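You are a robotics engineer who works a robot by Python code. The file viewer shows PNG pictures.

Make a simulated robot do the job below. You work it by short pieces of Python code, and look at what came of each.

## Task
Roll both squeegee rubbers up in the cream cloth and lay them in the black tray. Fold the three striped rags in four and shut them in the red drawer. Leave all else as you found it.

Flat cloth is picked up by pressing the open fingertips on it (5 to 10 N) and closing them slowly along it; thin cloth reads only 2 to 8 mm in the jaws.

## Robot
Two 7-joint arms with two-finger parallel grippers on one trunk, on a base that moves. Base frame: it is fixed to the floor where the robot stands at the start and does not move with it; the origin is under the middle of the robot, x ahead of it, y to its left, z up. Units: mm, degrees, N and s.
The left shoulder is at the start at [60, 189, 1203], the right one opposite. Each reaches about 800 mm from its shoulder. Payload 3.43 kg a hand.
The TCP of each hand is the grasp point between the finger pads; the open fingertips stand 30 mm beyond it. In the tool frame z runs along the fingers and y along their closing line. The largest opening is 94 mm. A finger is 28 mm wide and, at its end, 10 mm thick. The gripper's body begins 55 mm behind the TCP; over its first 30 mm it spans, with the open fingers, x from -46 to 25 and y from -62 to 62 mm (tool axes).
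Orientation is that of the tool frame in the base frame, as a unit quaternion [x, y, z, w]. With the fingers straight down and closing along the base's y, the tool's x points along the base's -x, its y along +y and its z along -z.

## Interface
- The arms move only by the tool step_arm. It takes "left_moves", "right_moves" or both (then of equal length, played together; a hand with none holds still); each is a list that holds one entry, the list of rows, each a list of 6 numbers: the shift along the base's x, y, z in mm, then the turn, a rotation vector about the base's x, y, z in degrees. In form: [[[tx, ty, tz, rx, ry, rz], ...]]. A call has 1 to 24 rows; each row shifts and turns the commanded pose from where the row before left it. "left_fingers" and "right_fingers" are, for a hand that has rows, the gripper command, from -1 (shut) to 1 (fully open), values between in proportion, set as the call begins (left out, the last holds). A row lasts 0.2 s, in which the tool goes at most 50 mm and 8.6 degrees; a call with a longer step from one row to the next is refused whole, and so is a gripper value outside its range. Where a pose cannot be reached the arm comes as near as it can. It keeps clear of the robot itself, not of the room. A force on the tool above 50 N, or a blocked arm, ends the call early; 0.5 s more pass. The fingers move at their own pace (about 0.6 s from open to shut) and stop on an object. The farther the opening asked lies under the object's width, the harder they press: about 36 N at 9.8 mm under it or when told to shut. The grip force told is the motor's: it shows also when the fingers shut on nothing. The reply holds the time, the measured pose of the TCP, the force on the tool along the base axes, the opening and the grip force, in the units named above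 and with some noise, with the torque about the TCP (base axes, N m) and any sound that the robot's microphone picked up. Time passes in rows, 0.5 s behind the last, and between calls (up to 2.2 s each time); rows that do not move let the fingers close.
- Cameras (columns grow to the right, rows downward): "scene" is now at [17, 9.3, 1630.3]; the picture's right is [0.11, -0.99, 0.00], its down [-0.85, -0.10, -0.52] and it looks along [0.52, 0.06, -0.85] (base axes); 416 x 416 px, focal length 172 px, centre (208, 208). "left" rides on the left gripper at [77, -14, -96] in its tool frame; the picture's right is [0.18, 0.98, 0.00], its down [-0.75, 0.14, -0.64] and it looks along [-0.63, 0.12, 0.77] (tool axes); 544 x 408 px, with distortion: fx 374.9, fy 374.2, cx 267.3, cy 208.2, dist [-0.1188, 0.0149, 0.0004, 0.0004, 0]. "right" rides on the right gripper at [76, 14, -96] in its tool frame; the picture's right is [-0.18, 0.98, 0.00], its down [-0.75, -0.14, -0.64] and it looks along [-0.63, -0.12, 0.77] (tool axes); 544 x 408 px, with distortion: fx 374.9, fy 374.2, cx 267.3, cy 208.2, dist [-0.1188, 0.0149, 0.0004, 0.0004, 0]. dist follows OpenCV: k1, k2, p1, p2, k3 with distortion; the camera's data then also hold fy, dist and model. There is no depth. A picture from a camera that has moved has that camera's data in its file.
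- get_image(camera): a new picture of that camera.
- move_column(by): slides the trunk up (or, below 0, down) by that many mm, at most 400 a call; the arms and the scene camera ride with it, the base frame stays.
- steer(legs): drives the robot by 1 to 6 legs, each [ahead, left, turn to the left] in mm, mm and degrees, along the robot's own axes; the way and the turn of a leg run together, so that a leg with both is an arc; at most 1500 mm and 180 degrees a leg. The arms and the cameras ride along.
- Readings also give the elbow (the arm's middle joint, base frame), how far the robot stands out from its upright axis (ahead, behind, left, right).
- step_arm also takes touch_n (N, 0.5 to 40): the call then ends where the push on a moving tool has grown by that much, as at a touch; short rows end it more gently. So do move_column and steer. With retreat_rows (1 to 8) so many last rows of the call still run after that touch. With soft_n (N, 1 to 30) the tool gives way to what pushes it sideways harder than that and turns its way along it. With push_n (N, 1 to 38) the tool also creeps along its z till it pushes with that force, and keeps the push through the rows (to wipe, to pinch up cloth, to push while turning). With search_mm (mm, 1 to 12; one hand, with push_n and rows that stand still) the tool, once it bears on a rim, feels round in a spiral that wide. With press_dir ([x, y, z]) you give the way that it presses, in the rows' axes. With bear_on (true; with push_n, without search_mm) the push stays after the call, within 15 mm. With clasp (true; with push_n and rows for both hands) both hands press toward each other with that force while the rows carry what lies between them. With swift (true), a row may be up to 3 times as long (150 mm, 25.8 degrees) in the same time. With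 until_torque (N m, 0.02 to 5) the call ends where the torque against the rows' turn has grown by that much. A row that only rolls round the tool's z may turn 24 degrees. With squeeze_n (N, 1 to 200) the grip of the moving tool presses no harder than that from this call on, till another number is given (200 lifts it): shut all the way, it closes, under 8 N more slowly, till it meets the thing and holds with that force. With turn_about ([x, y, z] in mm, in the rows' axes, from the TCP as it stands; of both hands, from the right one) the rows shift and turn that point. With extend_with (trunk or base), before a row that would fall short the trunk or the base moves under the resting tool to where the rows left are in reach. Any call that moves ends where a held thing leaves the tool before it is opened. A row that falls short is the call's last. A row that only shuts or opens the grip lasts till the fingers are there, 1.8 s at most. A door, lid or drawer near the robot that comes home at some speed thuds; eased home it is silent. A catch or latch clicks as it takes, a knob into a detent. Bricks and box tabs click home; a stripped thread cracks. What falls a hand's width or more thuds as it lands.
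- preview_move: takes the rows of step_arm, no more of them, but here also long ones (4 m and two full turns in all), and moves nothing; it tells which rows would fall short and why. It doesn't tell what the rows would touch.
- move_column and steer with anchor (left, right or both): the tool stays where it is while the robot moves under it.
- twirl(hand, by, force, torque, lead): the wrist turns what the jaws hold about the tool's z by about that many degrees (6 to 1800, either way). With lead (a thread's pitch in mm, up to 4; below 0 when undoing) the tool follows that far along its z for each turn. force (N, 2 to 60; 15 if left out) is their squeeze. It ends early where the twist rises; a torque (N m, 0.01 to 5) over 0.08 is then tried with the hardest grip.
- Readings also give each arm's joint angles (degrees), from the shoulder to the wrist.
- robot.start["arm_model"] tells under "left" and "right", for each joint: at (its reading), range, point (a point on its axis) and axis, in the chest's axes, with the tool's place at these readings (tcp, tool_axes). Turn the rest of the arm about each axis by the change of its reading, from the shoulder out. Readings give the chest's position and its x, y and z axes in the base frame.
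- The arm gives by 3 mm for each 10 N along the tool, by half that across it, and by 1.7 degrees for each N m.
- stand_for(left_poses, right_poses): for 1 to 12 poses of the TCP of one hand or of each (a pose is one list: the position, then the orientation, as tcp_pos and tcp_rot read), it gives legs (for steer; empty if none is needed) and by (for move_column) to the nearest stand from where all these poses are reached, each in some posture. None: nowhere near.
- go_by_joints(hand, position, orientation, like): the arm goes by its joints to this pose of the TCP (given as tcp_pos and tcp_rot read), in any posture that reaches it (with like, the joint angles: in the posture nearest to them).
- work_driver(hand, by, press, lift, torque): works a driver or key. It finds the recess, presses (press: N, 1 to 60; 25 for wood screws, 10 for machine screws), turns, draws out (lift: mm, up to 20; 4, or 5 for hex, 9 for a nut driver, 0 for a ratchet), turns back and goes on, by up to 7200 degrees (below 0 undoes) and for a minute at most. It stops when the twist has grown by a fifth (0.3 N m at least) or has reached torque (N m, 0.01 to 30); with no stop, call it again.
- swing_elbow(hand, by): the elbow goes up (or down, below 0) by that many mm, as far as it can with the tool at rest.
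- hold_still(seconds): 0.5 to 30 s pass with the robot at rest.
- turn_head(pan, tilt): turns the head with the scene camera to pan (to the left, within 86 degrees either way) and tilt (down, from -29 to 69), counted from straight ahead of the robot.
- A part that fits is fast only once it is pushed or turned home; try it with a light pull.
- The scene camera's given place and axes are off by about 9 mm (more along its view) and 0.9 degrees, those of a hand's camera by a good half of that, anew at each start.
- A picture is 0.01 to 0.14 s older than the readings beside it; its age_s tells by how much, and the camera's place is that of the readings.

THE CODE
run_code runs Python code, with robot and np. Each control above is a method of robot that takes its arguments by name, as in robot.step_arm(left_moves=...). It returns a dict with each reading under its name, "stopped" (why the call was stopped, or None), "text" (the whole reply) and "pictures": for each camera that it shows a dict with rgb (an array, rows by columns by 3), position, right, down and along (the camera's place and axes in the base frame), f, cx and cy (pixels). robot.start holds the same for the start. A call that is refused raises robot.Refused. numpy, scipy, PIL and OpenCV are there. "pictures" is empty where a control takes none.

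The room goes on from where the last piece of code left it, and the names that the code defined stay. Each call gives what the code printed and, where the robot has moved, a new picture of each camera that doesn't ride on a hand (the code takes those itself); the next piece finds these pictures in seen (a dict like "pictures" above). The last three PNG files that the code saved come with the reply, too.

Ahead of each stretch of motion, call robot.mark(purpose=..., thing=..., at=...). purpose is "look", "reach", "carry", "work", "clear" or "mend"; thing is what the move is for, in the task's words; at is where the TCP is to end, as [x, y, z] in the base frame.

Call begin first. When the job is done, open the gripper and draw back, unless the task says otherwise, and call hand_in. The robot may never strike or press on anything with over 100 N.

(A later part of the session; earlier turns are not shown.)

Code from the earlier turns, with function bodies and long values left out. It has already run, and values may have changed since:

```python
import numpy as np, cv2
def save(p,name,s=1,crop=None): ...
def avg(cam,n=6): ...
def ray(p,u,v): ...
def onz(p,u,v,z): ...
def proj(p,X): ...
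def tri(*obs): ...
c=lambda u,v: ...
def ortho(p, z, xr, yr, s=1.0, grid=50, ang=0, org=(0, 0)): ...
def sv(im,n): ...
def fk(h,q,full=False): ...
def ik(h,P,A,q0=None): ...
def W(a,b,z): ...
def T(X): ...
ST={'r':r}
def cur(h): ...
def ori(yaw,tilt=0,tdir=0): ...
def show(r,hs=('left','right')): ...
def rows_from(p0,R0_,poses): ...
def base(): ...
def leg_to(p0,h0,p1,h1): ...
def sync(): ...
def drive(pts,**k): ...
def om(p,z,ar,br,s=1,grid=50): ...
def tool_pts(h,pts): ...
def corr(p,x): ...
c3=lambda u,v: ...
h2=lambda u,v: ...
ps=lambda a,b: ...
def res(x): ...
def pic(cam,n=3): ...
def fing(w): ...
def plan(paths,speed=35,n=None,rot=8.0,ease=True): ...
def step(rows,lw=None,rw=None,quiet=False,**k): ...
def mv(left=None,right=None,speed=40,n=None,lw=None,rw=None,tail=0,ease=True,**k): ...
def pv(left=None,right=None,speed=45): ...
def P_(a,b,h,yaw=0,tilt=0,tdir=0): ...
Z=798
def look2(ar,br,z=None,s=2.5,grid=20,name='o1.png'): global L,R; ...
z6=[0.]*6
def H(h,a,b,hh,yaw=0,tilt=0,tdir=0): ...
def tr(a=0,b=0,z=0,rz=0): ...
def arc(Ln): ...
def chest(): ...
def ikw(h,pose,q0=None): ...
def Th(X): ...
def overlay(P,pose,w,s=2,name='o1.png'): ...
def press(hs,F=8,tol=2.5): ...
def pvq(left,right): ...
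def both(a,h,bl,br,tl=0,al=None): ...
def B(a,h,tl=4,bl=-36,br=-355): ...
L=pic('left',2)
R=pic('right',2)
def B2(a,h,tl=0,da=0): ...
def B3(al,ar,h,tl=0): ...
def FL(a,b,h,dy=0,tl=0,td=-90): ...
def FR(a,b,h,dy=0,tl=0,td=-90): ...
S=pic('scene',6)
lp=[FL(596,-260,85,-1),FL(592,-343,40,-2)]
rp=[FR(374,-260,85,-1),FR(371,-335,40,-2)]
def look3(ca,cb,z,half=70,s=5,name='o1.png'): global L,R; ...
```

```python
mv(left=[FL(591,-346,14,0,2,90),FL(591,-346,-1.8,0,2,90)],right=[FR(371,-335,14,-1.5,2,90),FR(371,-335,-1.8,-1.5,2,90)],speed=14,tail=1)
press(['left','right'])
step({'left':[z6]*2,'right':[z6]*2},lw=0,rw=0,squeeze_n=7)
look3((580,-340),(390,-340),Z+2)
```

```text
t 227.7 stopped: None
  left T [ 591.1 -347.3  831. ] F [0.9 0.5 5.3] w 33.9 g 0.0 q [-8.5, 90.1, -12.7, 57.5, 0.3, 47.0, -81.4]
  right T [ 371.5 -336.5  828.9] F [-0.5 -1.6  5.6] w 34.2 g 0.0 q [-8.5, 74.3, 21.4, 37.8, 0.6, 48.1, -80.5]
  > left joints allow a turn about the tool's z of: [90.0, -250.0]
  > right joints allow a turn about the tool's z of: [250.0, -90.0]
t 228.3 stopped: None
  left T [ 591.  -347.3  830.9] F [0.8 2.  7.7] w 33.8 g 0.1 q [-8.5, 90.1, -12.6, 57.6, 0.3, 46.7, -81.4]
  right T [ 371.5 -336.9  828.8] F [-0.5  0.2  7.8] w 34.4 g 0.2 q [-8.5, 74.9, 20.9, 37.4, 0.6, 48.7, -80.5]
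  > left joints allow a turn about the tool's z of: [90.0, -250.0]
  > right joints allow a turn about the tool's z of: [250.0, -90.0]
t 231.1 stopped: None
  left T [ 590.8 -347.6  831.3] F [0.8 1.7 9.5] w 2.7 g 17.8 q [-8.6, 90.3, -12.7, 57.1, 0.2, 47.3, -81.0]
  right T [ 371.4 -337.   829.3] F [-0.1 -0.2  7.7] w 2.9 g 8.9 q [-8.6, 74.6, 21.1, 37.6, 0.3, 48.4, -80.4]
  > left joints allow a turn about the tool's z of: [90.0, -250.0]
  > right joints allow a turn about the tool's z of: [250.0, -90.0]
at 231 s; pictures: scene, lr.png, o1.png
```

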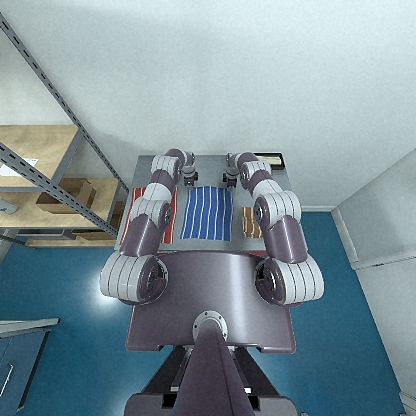

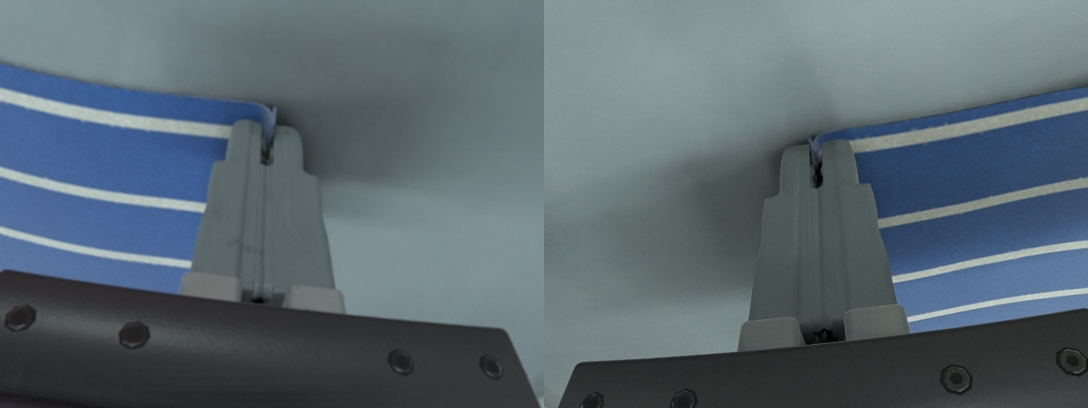

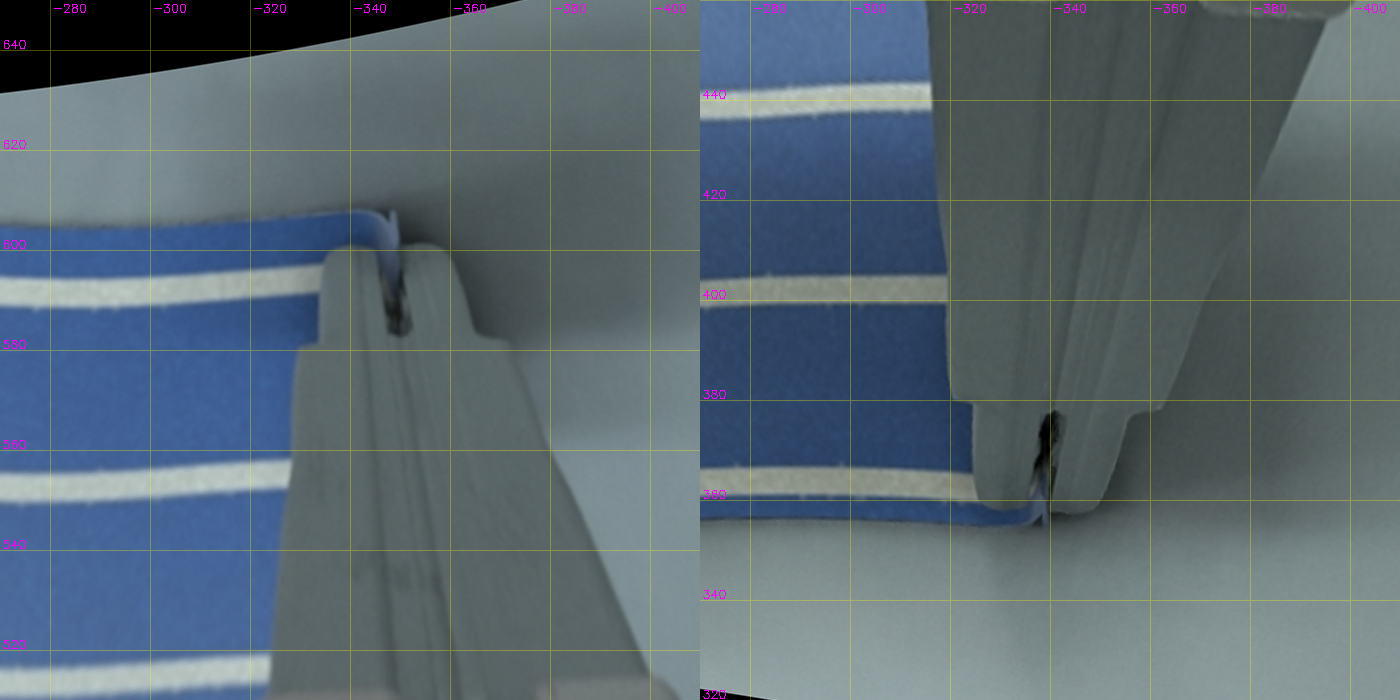

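```python
robot.mark(purpose='work',thing='blue striped rag, first fold',at=W(392,-52,Z+38).tolist())
mv(left=[FL(592,-338,42,0,1,90),FL(596,-292,105,-1),FL(603,-205,138,-2)],right=[FR(372,-328,42,-1.5,1,90),FR(376,-282,105,-2),FR(383,-195,138,-2)],speed=30,lw=0,rw=0,squeeze_n=12)
look3((600,-70),(400,-70),Z+2,half=90,s=4)
S=pic('scene',4); sv(om(S,Z+2,(340,680),(-300,30),2.5,20),'o2.png')
```

```text
t 233.9 stopped: None
  left T [ 603.7 -204.6  965.7] F [ 0.2 -0.2  0.2] w 2.7 g 17.8 q [-9.9, 45.3, -1.8, 113.0, 1.0, 23.6, -82.7]
  right T [ 382.1 -193.7  962.7] F [ 0.1 -0.4 -0.2] w 2.7 g 10.6 q [-13.2, 21.1, 44.7, 83.9, 0.7, 30.6, -75.9]
  > left joints allow a turn about the tool's z of: [90.0, -250.0]
  > right joints allow a turn about the tool's z of: [240.0, -90.0]
at 234 s; pictures: scene, lr.png, o1.png, o2.png
```

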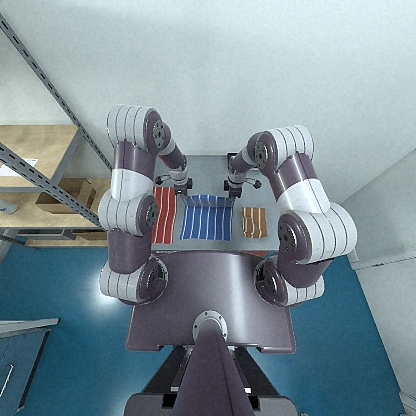

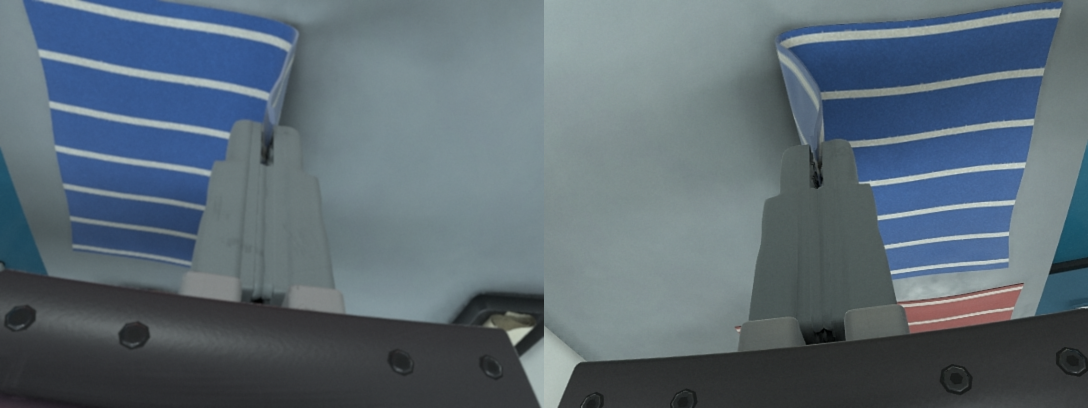

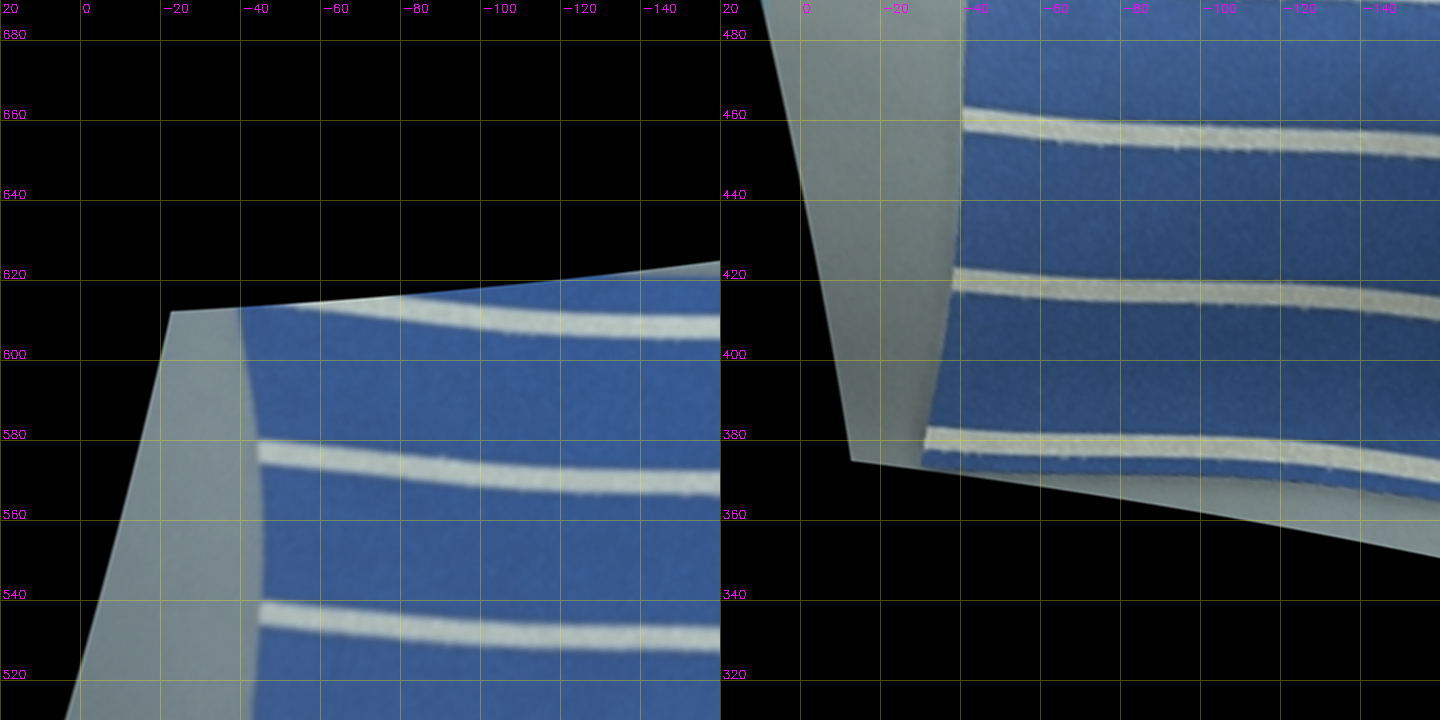

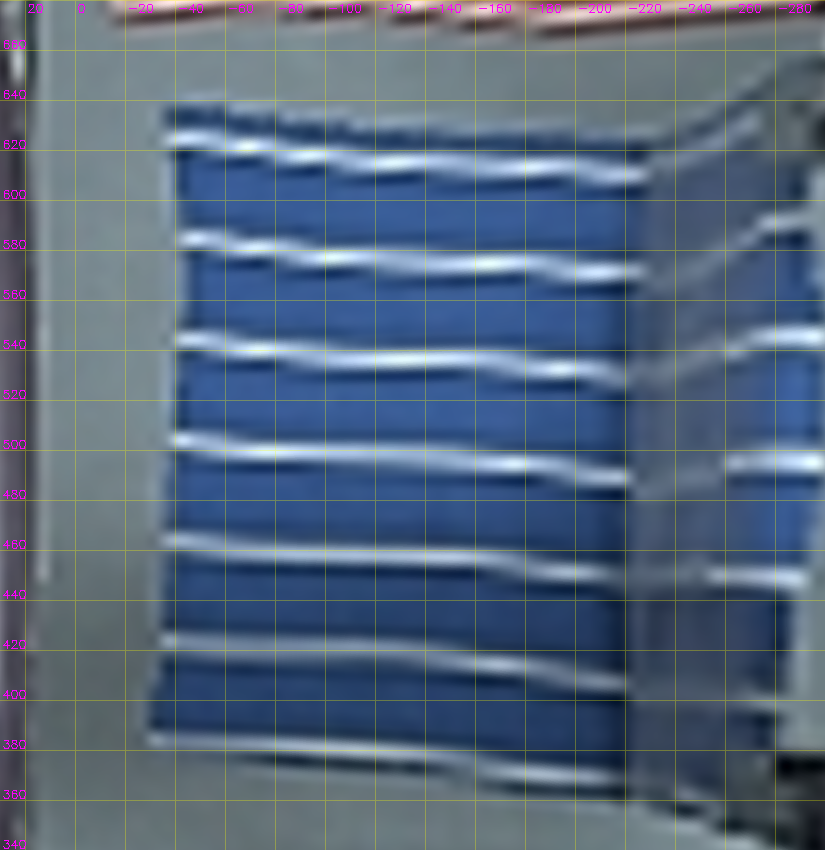

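```python
lp=[FL(607,-138,116,-2,2),FL(610,-88,62,-2,4),FL(611,-69,8,-2,4)]; rp=[FR(387,-130,116,-2,2),FR(390,-80,62,-2,4),FR(391,-61,8,-2,4)]
pv(left=lp,right=rp)
mv(left=lp,right=rp,speed=27)
step({'left':[tr(0,0,.5),z6],'right':[tr(0,0,.5),z6]},lw=30,rw=30)
look3((590,-80),(410,-80),Z+3,half=80,s=4)
```

```text
6 every row is in reach
t 236.3 stopped: None
  left T [611.  -66.1 839. ] F [0.2 0.1 0.3] w 2.7 g 17.6 q [-15.3, 8.0, 87.8, 78.6, -35.5, 2.3, -41.0]
  right T [391.4 -58.7 836.2] F [-0.2 -0.   0. ] w 2.7 g 10.4 q [-23.4, 8.5, 88.7, 75.8, -24.4, 3.7, -40.8]
  > left joints allow a turn about the tool's z of: [260.0, -240.0]
  > right joints allow a turn about the tool's z of: [220.0, -270.0]
t 237.1 stopped: None
  left T [611.  -65.8 839.2] F [ 0.4 -0.2 -0.1] w 29.8 g 0.0 q [-15.4, 6.5, 89.7, 77.7, -35.8, 2.5, -40.6]
  right T [391.5 -58.5 836.5] F [-0.3  0.3  0. ] w 29.8 g 0.1 q [-23.6, 6.9, 90.9, 74.6, -25.0, 4.1, -40.0]
  > left joints allow a turn about the tool's z of: [260.0, -240.0]
  > right joints allow a turn about the tool's z of: [220.0, -270.0]
at 237 s; pictures: scene, lr.png, o1.png
```

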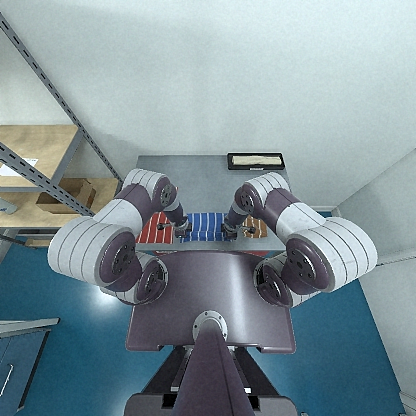

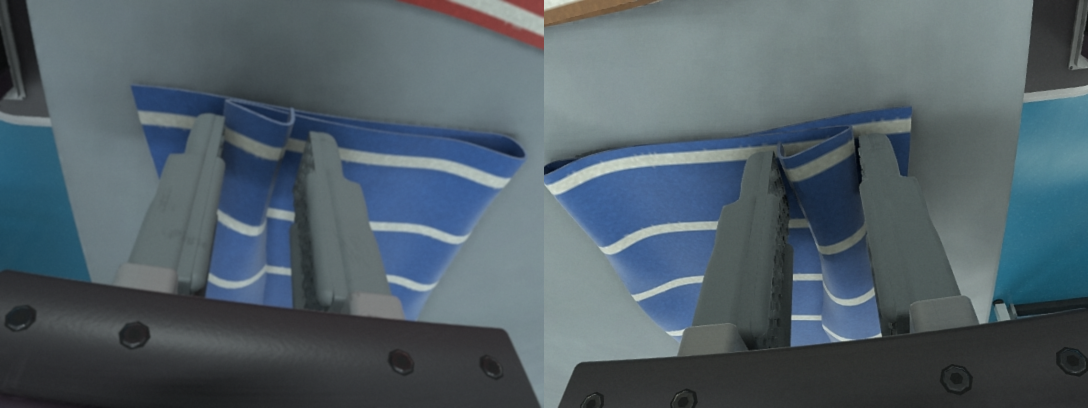

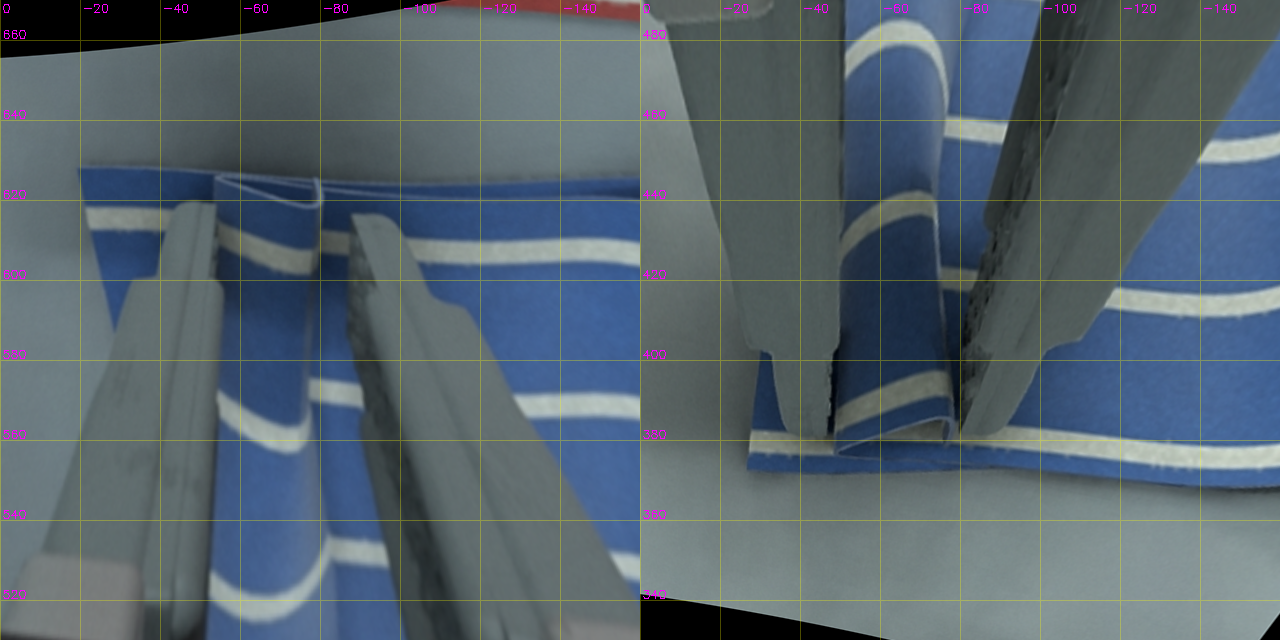

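```python
lp=[FL(611,-58,7.5,-2,2,90),FL(611,-35,8,-2,7,90),FL(611,-12,8.5,-2,8,90)]; rp=[FR(391,-52,7.5,-2,2,90),FR(391,-30,8,-2,7,90),FR(391,-8,8.5,-2,8,90)]
pv(left=lp,right=rp)
robot.mark(purpose='work',thing='blue striped rag, smooth the hem',at=rp[-1][0].tolist())
mv(left=lp,right=rp,speed=14)
robot.mark(purpose='clear',thing='blue striped rag',at=W(371,-150,Z+130).tolist())
mv(left=[FL(611,-20,50,-2,6,90),FL(597,-150,100,0)],right=[FR(388,-18,50,-2,6,90),FR(371,-150,100,0)],speed=40,lw=34,rw=34)
look3((590,-80),(410,-80),Z+3,half=90,s=4)
S=pic('scene',4); sv(om(S,Z+2,(340,680),(-300,30),2.5,20),'o2.png')
```

```text
2 every row is in reach
t 238.5 stopped: None
  left T [611.3 -16.2 839. ] F [ 0.2 -0.2  0.3] w 29.8 g 0.0 q [-15.8, 31.6, 54.3, 104.5, -33.1, -3.5, -42.8]
  right T [390.9 -12.1 836.4] F [ 0.2 -0.7 -0.1] w 29.8 g 0.2 q [-23.8, 41.5, 40.0, 111.7, -27.2, -6.5, -37.7]
  > left joints allow a turn about the tool's z of: [260.0, -240.0]
  > right joints allow a turn about the tool's z of: [220.0, -270.0]
t 243.0 stopped: None
  left T [ 601.6 -108.3  925.5] F [0.5 0.1 0. ] w 33.8 g 0.0 q [-13.3, 45.9, 1.9, 130.3, -165.0, -3.5, 88.3]
  right T [ 374.2 -113.8  923.8] F [-0.3  0.1 -0.2] w 33.8 g 0.1 q [-14.5, 49.2, -3.4, 131.5, -160.8, -3.5, 85.2]
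  > left hand out of reach, approached as far as the arm can: row 5 (row 5: joint 5 at its end (1 is at the shoulder); short by 18.0 mm and 1.0 degrees)
  > right hand out of reach, approached as far as the arm can: row 5 (row 5: joint 5 at its end (1 is at the shoulder); short by 12.0 mm and 1.0 degrees)
  > left joints allow a turn about the tool's z of: [260.0, -90.0]
  > right joints allow a turn about the tool's z of: [80.0, -260.0]
at 243 s; pictures: scene, lr.png, o1.png, o2.png
```

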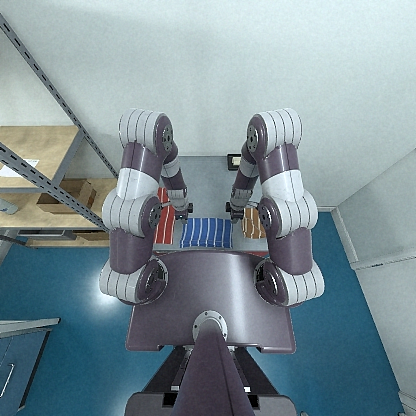

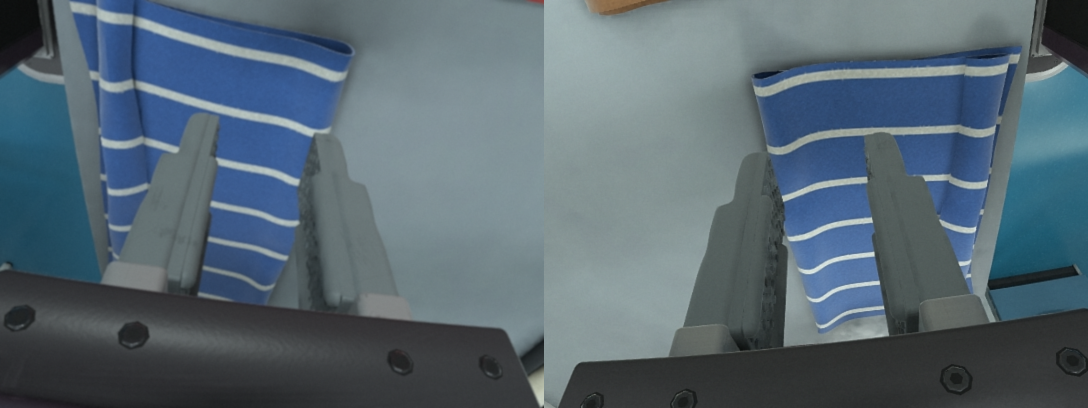

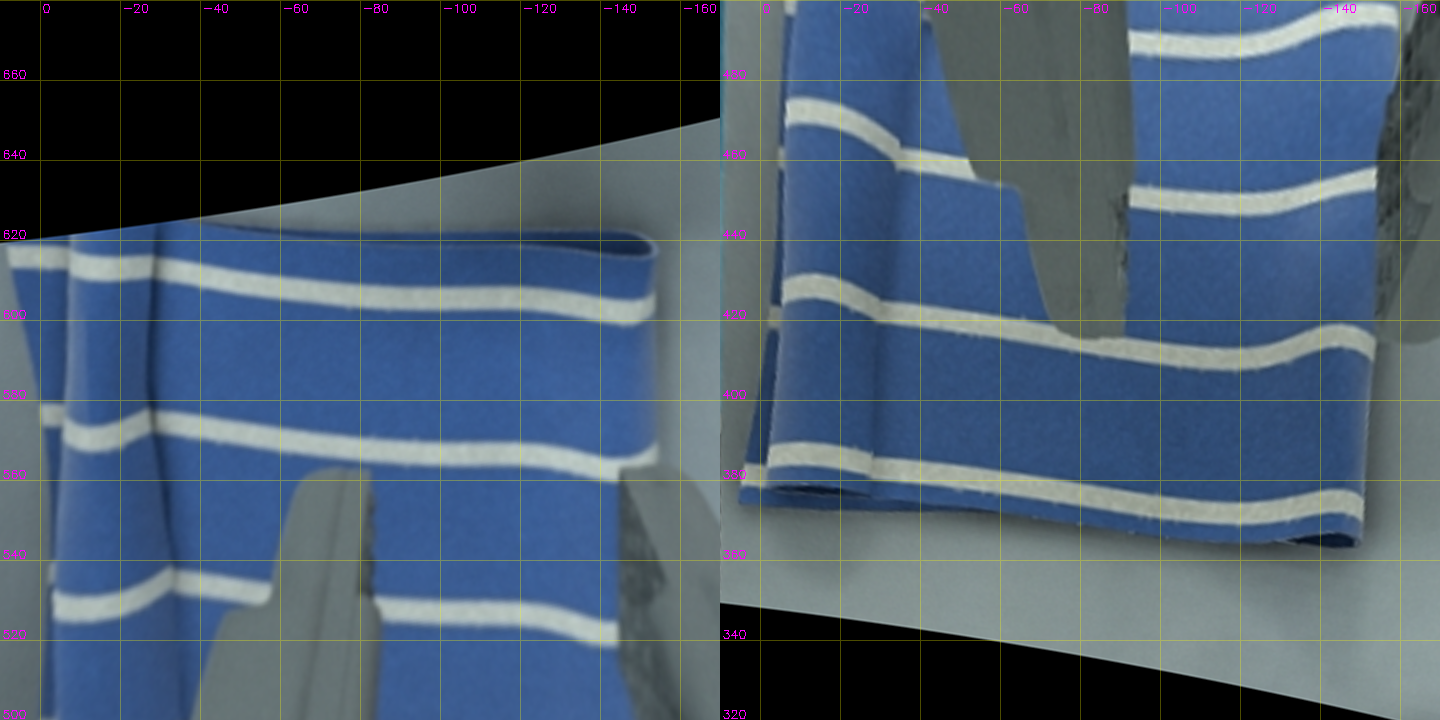

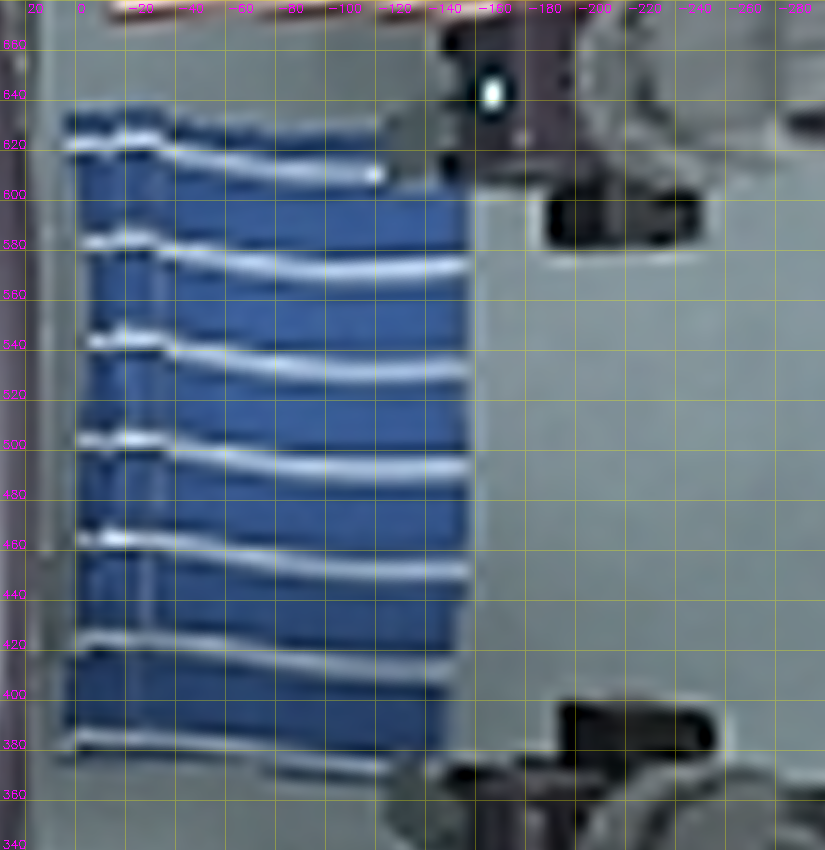

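```python
robot.mark(purpose='mend',thing='doubled hem of the blue striped rag',at=W(398,-48,Z+34).tolist())
drive([(497,340,-90)])
def gbj(h,pose,like):
    rr=robot.go_by_joints(hand=h,position=pose[0].tolist(),orientation=pose[1].as_quat().tolist(),like=like); ST['r']=rr; show(rr,(h,)); return rr
gbj('left',FL(604,-50,75,-2,2,90),[-13,30,33,98,0,20,-79])
gbj('right',FR(400,-48,75,-2,2,90),[-15,30,33,98,0,20,-73])
look3((590,-50),(415,-50),Z+4,half=80,s=4)
```

```text
t 244.8 stopped: None
  left T [616.2  -5.8 925.6] F [ 0.3 -0.1  0. ] w 33.8 g 0.1 q [-13.3, 45.9, 1.8, 130.3, -164.9, -3.5, 88.2]
  right T [389.  -11.9 923.6] F [-0.1 -0.3 -0.3] w 33.8 g 0.1 q [-14.5, 49.2, -3.4, 131.5, -160.9, -3.5, 85.2]
base [500.8 340.5   0. ] -90.0
t 248.1 stopped: None
  left T [603.8 -50.3 905.6] F [ 0.8  0.4 -0.1] w 33.8 g 0.0 q [-13.9, 33.6, 34.9, 97.6, 1.6, 15.8, -79.3]
t 251.4 stopped: None
  right T [399.9 -49.1 903.6] F [-0.3 -0.4 -0.7] w 33.8 g 0.0 q [-15.1, 58.7, -12.0, 125.1, 3.3, 10.1, -76.6]
at 251 s; pictures: scene, lr.png, o1.png
```

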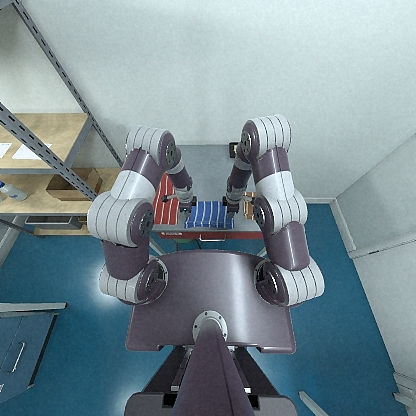

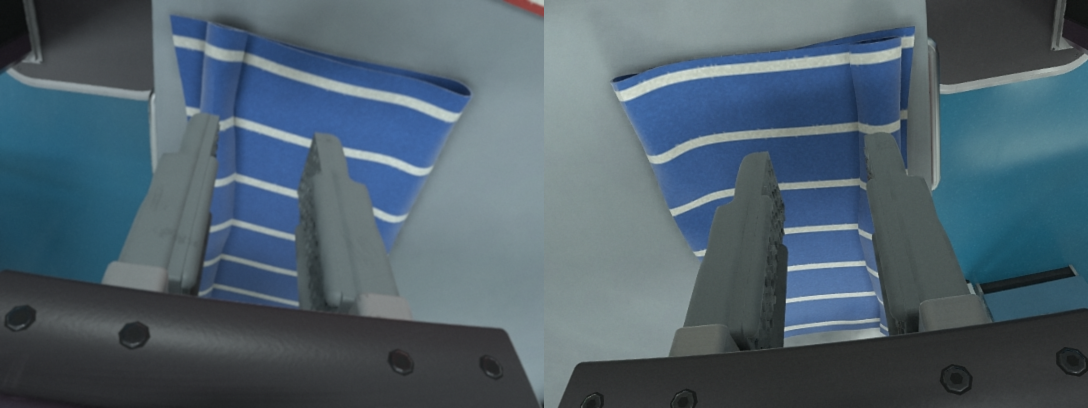

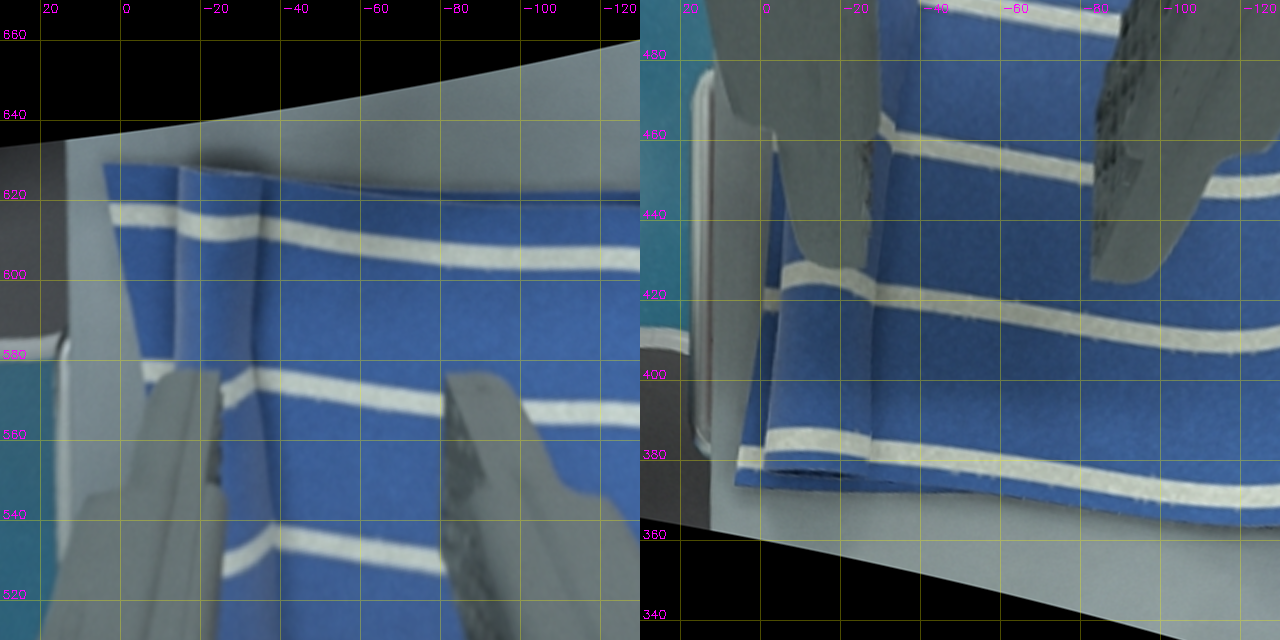

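```python
mv(left=[FL(600,-52,20,-2,4,90),FL(599,-52,1.2,-2,4,90)],right=[FR(404,-45,20,-2,4,90),FR(404,-45,1.2,-2,4,90)],speed=22,lw=6,rw=6,tail=1)
press(['left','right'],F=5,tol=2.5)
step({'left':[tr(0,12,.4),tr(0,12,.6),tr(0,6,.6),z6],'right':[tr(0,12,.4),tr(0,12,.6),tr(0,6,.6),z6]},lw=76,rw=76)
look3((590,-30),(415,-30),Z+4,half=80,s=4)
```

```text
t 254.0 stopped: None
  left T [598.9 -53.6 833.8] F [ 0.9 -0.4  4.2] w 6.1 g 0.2 q [-14.3, 47.2, 35.6, 87.3, 3.0, 13.8, -80.3]
  right T [404.1 -46.9 831.6] F [-0.8 -0.3 11.1] w 5.8 g 0.0 q [-15.7, 70.5, -9.1, 115.4, 5.4, 7.2, -77.6]
  > left joints allow a turn about the tool's z of: [90.0, -250.0]
  > right joints allow a turn about the tool's z of: [250.0, -90.0]
t 254.6 stopped: None
  left T [598.9 -53.8 833.7] F [1.  0.7 7.1] w 5.8 g 0.1 q [-14.3, 47.2, 35.6, 87.3, 3.0, 13.8, -80.3]
  right T [403.8 -46.8 831.7] F [-0.2 -0.1  6.6] w 5.9 g 0.1 q [-15.5, 70.3, -8.9, 115.6, 8.6, 6.8, -81.0]
  > left joints allow a turn about the tool's z of: [90.0, -250.0]
  > right joints allow a turn about the tool's z of: [250.0, -90.0]
t 255.8 stopped: None
  left T [598.8 -25.9 835.4] F [ 0.8 -1.8  9.2] w 73.8 g 0.8 q [-15.5, 43.3, 39.3, 92.6, 6.1, 7.5, -82.2]
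  right T [404.5 -18.8 833.8] F [-0.8 -1.2  5.1] w 76.2 g 0.6 q [-17.2, 64.6, 0.0, 117.5, 27.9, 1.5, -98.5]
  > left joints allow a turn about the tool's z of: [90.0, -280.0]
  > right joints allow a turn about the tool's z of: [290.0, -90.0]
at 256 s; pictures: scene, lr.png, o1.png
```

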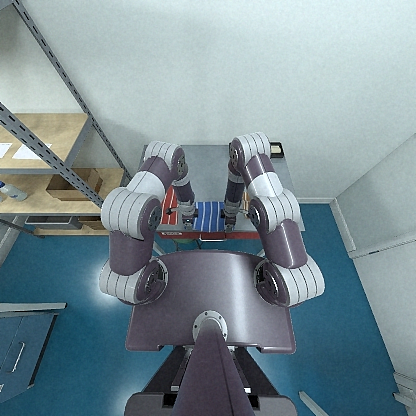

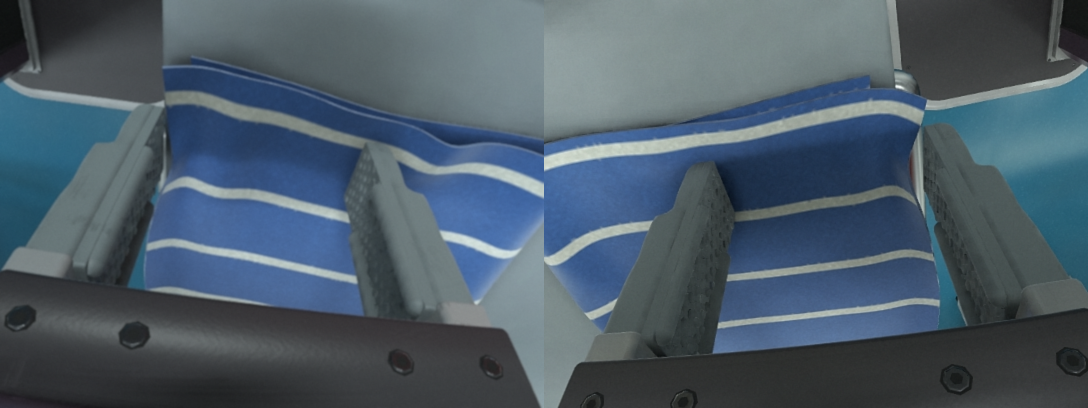

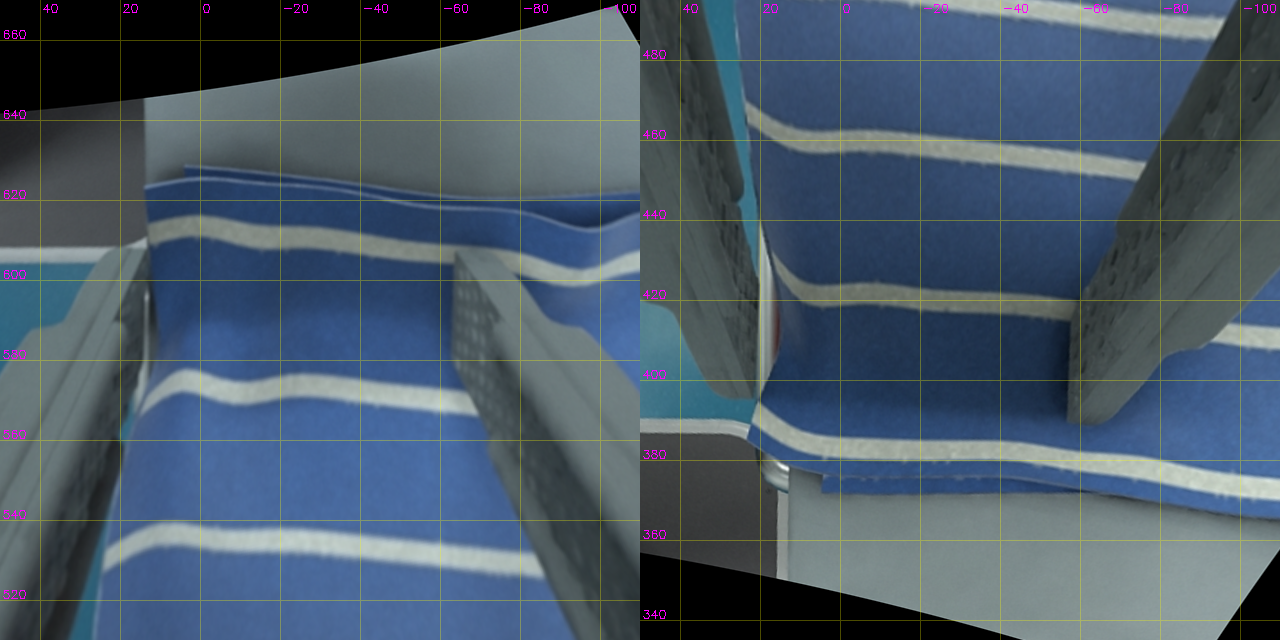

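```python
robot.mark(purpose='clear',thing='blue striped rag',at=W(404,-70,Z+130).tolist())
mv(left=[FL(599,-28,30,-2,3,90),FL(590,-85,105,-20)],right=[FR(404,-22,30,-2,3,90),FR(410,-85,105,-20)],speed=40,lw=42,rw=42)
S=pic('scene',4); sv(om(S,Z+2,(340,680),(-300,50),2.5,20),'o2.png')
def segd(p,a,b):
    t=np.clip((p-a)@(b-a)/((b-a)@(b-a)),0,1); return np.linalg.norm(p-a-t*(b-a))
def stand_opt(Lp,Rp,hs):
    best=[]
    for hd in hs:
        f=np.array([np.cos(np.radians(hd)),np.sin(np.radians(hd))]); l=np.array([-f[1],f[0]])
        bb=None
        for a in range(100,1000,10):
            for b in range(200,520,10):
                c=np.array([a,b]); low=min((c+165*f+s*130*l)[1] for s in (1,-1))-62
                if low<-5: continue
                sl,sr=c+60*f+189*l,c+60*f-189*l
                rl=[np.linalg.norm(p-sl) for p in Lp]; rr=[np.linalg.norm(p-sr) for p in Rp]
                m=min(min(rl+rr)-325,548-max(rl+rr))
                if m<-30: continue
                el=min(np.linalg.norm((sl+.62*(p-sl))-(sr+.62*(q-sr))) for p,q in zip(Lp,Rp))
                d=min(min(segd(p,sr,q),segd(q,sl,p)) for p,q in zip(Lp,Rp))
                sc=min(m,el-200,d-80)
                if bb is None or sc>bb[0]: bb=(round(sc),hd,a,b,round(m),round(el),round(d))
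        best.append(bb)
    return best
A=np.array
for x in stand_opt([A([612,-140]),A([500,-140]),A([388,-140])],[A([612,-10]),A([500,-10]),A([388,-10])],range(-115,-146,-5)): print(x)
```

```text
t 257.5 stopped: None
  left T [590.1 -83.6 933.5] F [ 0.9  0.3 -0.2] w 49.6 g 0.0 q [-15.0, 33.1, 31.0, 93.7, -0.6, 23.2, -94.6]
  right T [409.1 -82.8 931.6] F [ 0.1 -0.4 -0.4] w 51.8 g 0.0 q [-15.2, 55.1, -11.0, 119.0, 1.7, 17.1, -56.9]
  > left joints allow a turn about the tool's z of: [70.0, -260.0]
  > right joints allow a turn about the tool's z of: [230.0, -110.0]
(-8, -115, 710, 290, -6, 192, 83)
(-3, -120, 680, 270, -2, 197, 79)
(1, -125, 750, 270, 4, 201, 93)
(5, -130, 730, 270, 5, 205, 88)
(9, -135, 750, 280, 10, 209, 89)
(12, -140, 780, 280, 15, 212, 93)
(14, -145, 810, 280, 14, 215, 97)
at 258 s; pictures: scene, o2.png
```

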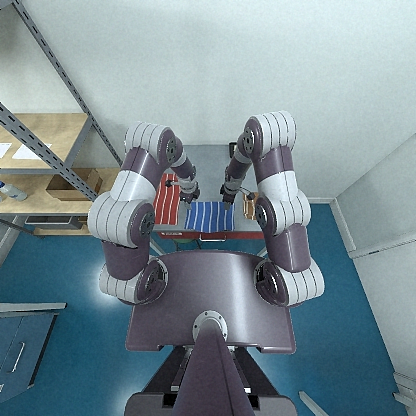

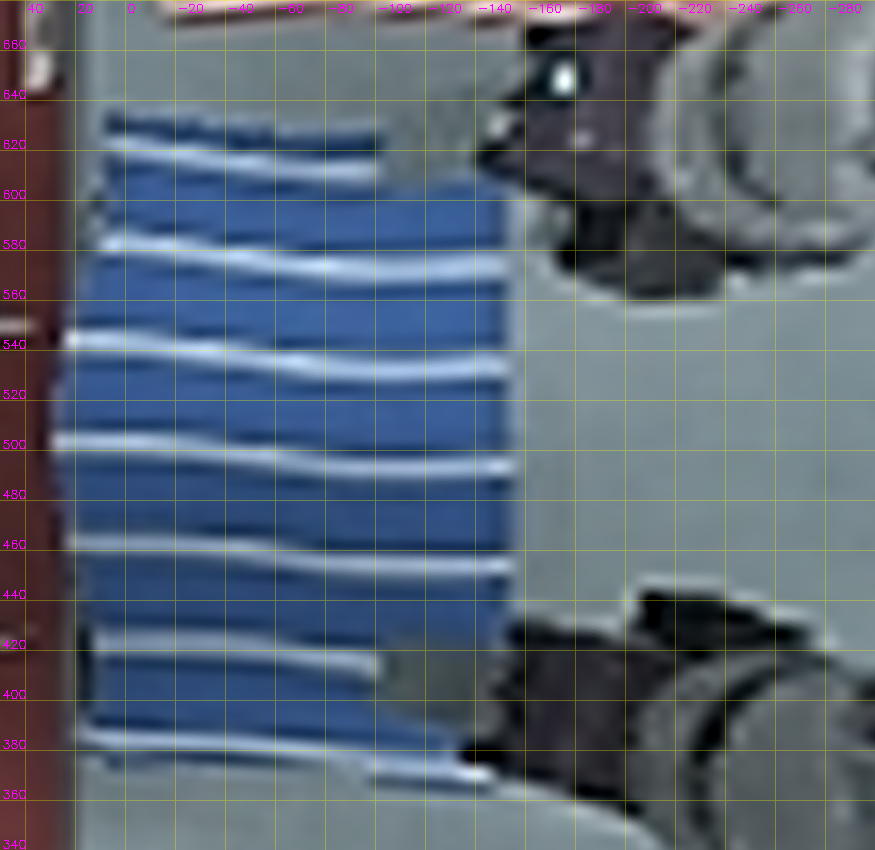

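```python
robot.mark(purpose='reach',thing='left end of the blue striped rag',at=W(610,-10,Z+32).tolist())
drive([(778,287,-140)])
def GL(a,b,h,dy=0,tl=0,td=0): return H('left',a,b,h,90+dy,tl,td)
def GR(a,b,h,dy=0,tl=0,td=0): return H('right',a,b,h,-90+dy,tl,td)
lp=[GL(570,-125,95,6),GL(606,-136,42)]; rp=[GR(520,20,95,6),GR(610,-14,42)]
pv(left=lp+[GL(606,-136,0,0,3,180)],right=rp+[GR(610,-14,0,0,3,180)])
mv(left=lp,right=rp,speed=40,lw=40,rw=40)
look3((600,-120),(600,-30),Z+3)
```

```text
t 260.5 stopped: None
  left T [505.7 -54.6 933.5] F [ 0.5 -0.2  0.2] w 43.5 g 0.2 q [-15.0, 33.1, 31.0, 93.6, -0.5, 23.3, -94.7]
  right T [390.3  84.9 931.3] F [-0.5  0.1 -0.3] w 42.9 g 0.2 q [-15.1, 55.2, -11.0, 118.8, 1.8, 17.4, -56.9]
base [779.1 283.3   0. ] -140.6
8 every row is in reach
t 263.2 stopped: None
  left T [ 606.  -136.9  872.2] F [ 0.4 -0.3  0.3] w 39.7 g 0.0 q [5.0, 37.5, 37.7, 95.0, 0.4, 9.9, -134.8]
  right T [610.2 -15.1 870. ] F [-0.2  0.2 -0.3] w 39.8 g 0.1 q [-50.9, 65.8, -7.7, 105.6, -0.5, 16.4, 0.6]
  > left joints allow a turn about the tool's z of: [40.0, -300.0]
  > right joints allow a turn about the tool's z of: [170.0, -170.0]
at 263 s; pictures: scene, lr.png, o1.png
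```

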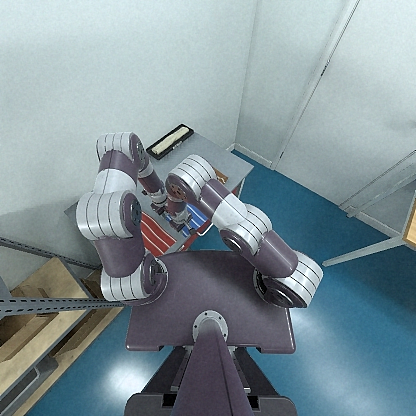

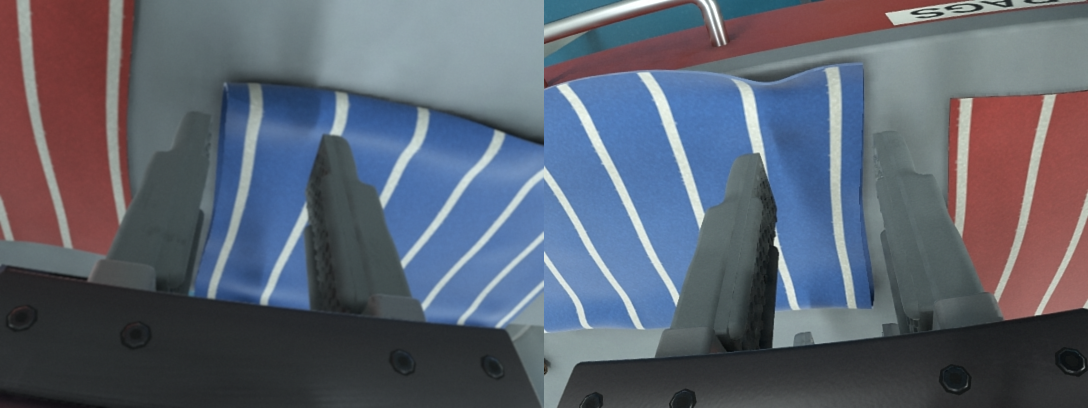

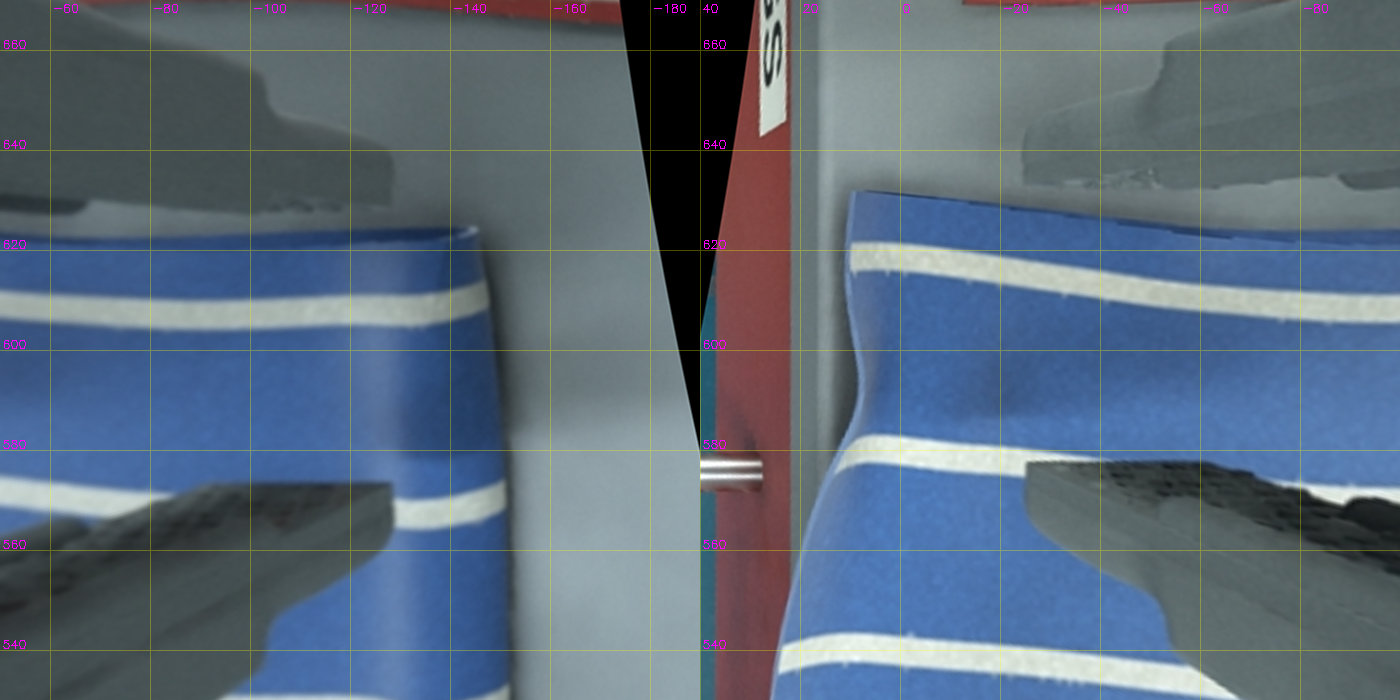

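```python
mv(left=[GL(607.5,-131,15,1,3,180),GL(607.5,-131,-1,1,3,180)],right=[GR(612.5,-13,15,-5,3,180),GR(612.5,-13,-1,-5,3,180)],speed=14,tail=1)
press(['left','right'])
step({'left':[z6]*2,'right':[z6]*2},lw=0,rw=0,squeeze_n=7)
look3((600,-120),(600,-30),Z+3)
```

```text
t 264.5 stopped: None
  left T [ 609.3 -130.2  832.1] F [ 0.7 -0.2  7. ] w 39.7 g 0.2 q [5.8, 38.7, 49.1, 85.4, 21.4, 5.1, -155.5]
  right T [614.2 -12.4 830.4] F [-0.7 -0.2  8. ] w 39.8 g 0.0 q [-52.8, 71.4, -5.8, 101.2, -13.1, 13.2, 19.9]
  > left joints allow a turn about the tool's z of: [30.0, -360.0]
  > right joints allow a turn about the tool's z of: [150.0, -190.0]
t 266.7 stopped: None
  left T [ 608.9 -130.6  832. ] F [-0.1 -1.   5.8] w 11.4 g 4.5 q [6.0, 36.6, 52.6, 83.2, 23.9, 5.4, -158.2]
  right T [613.7 -13.3 830.2] F [-1.2  1.2  9. ] w 11.0 g 7.4 q [-52.9, 71.4, -5.8, 100.9, -13.8, 13.9, 21.0]
  > left joints allow a turn about the tool's z of: [30.0, -360.0]
  > right joints allow a turn about the tool's z of: [150.0, -190.0]
at 267 s; pictures: scene, lr.png, o1.png
```

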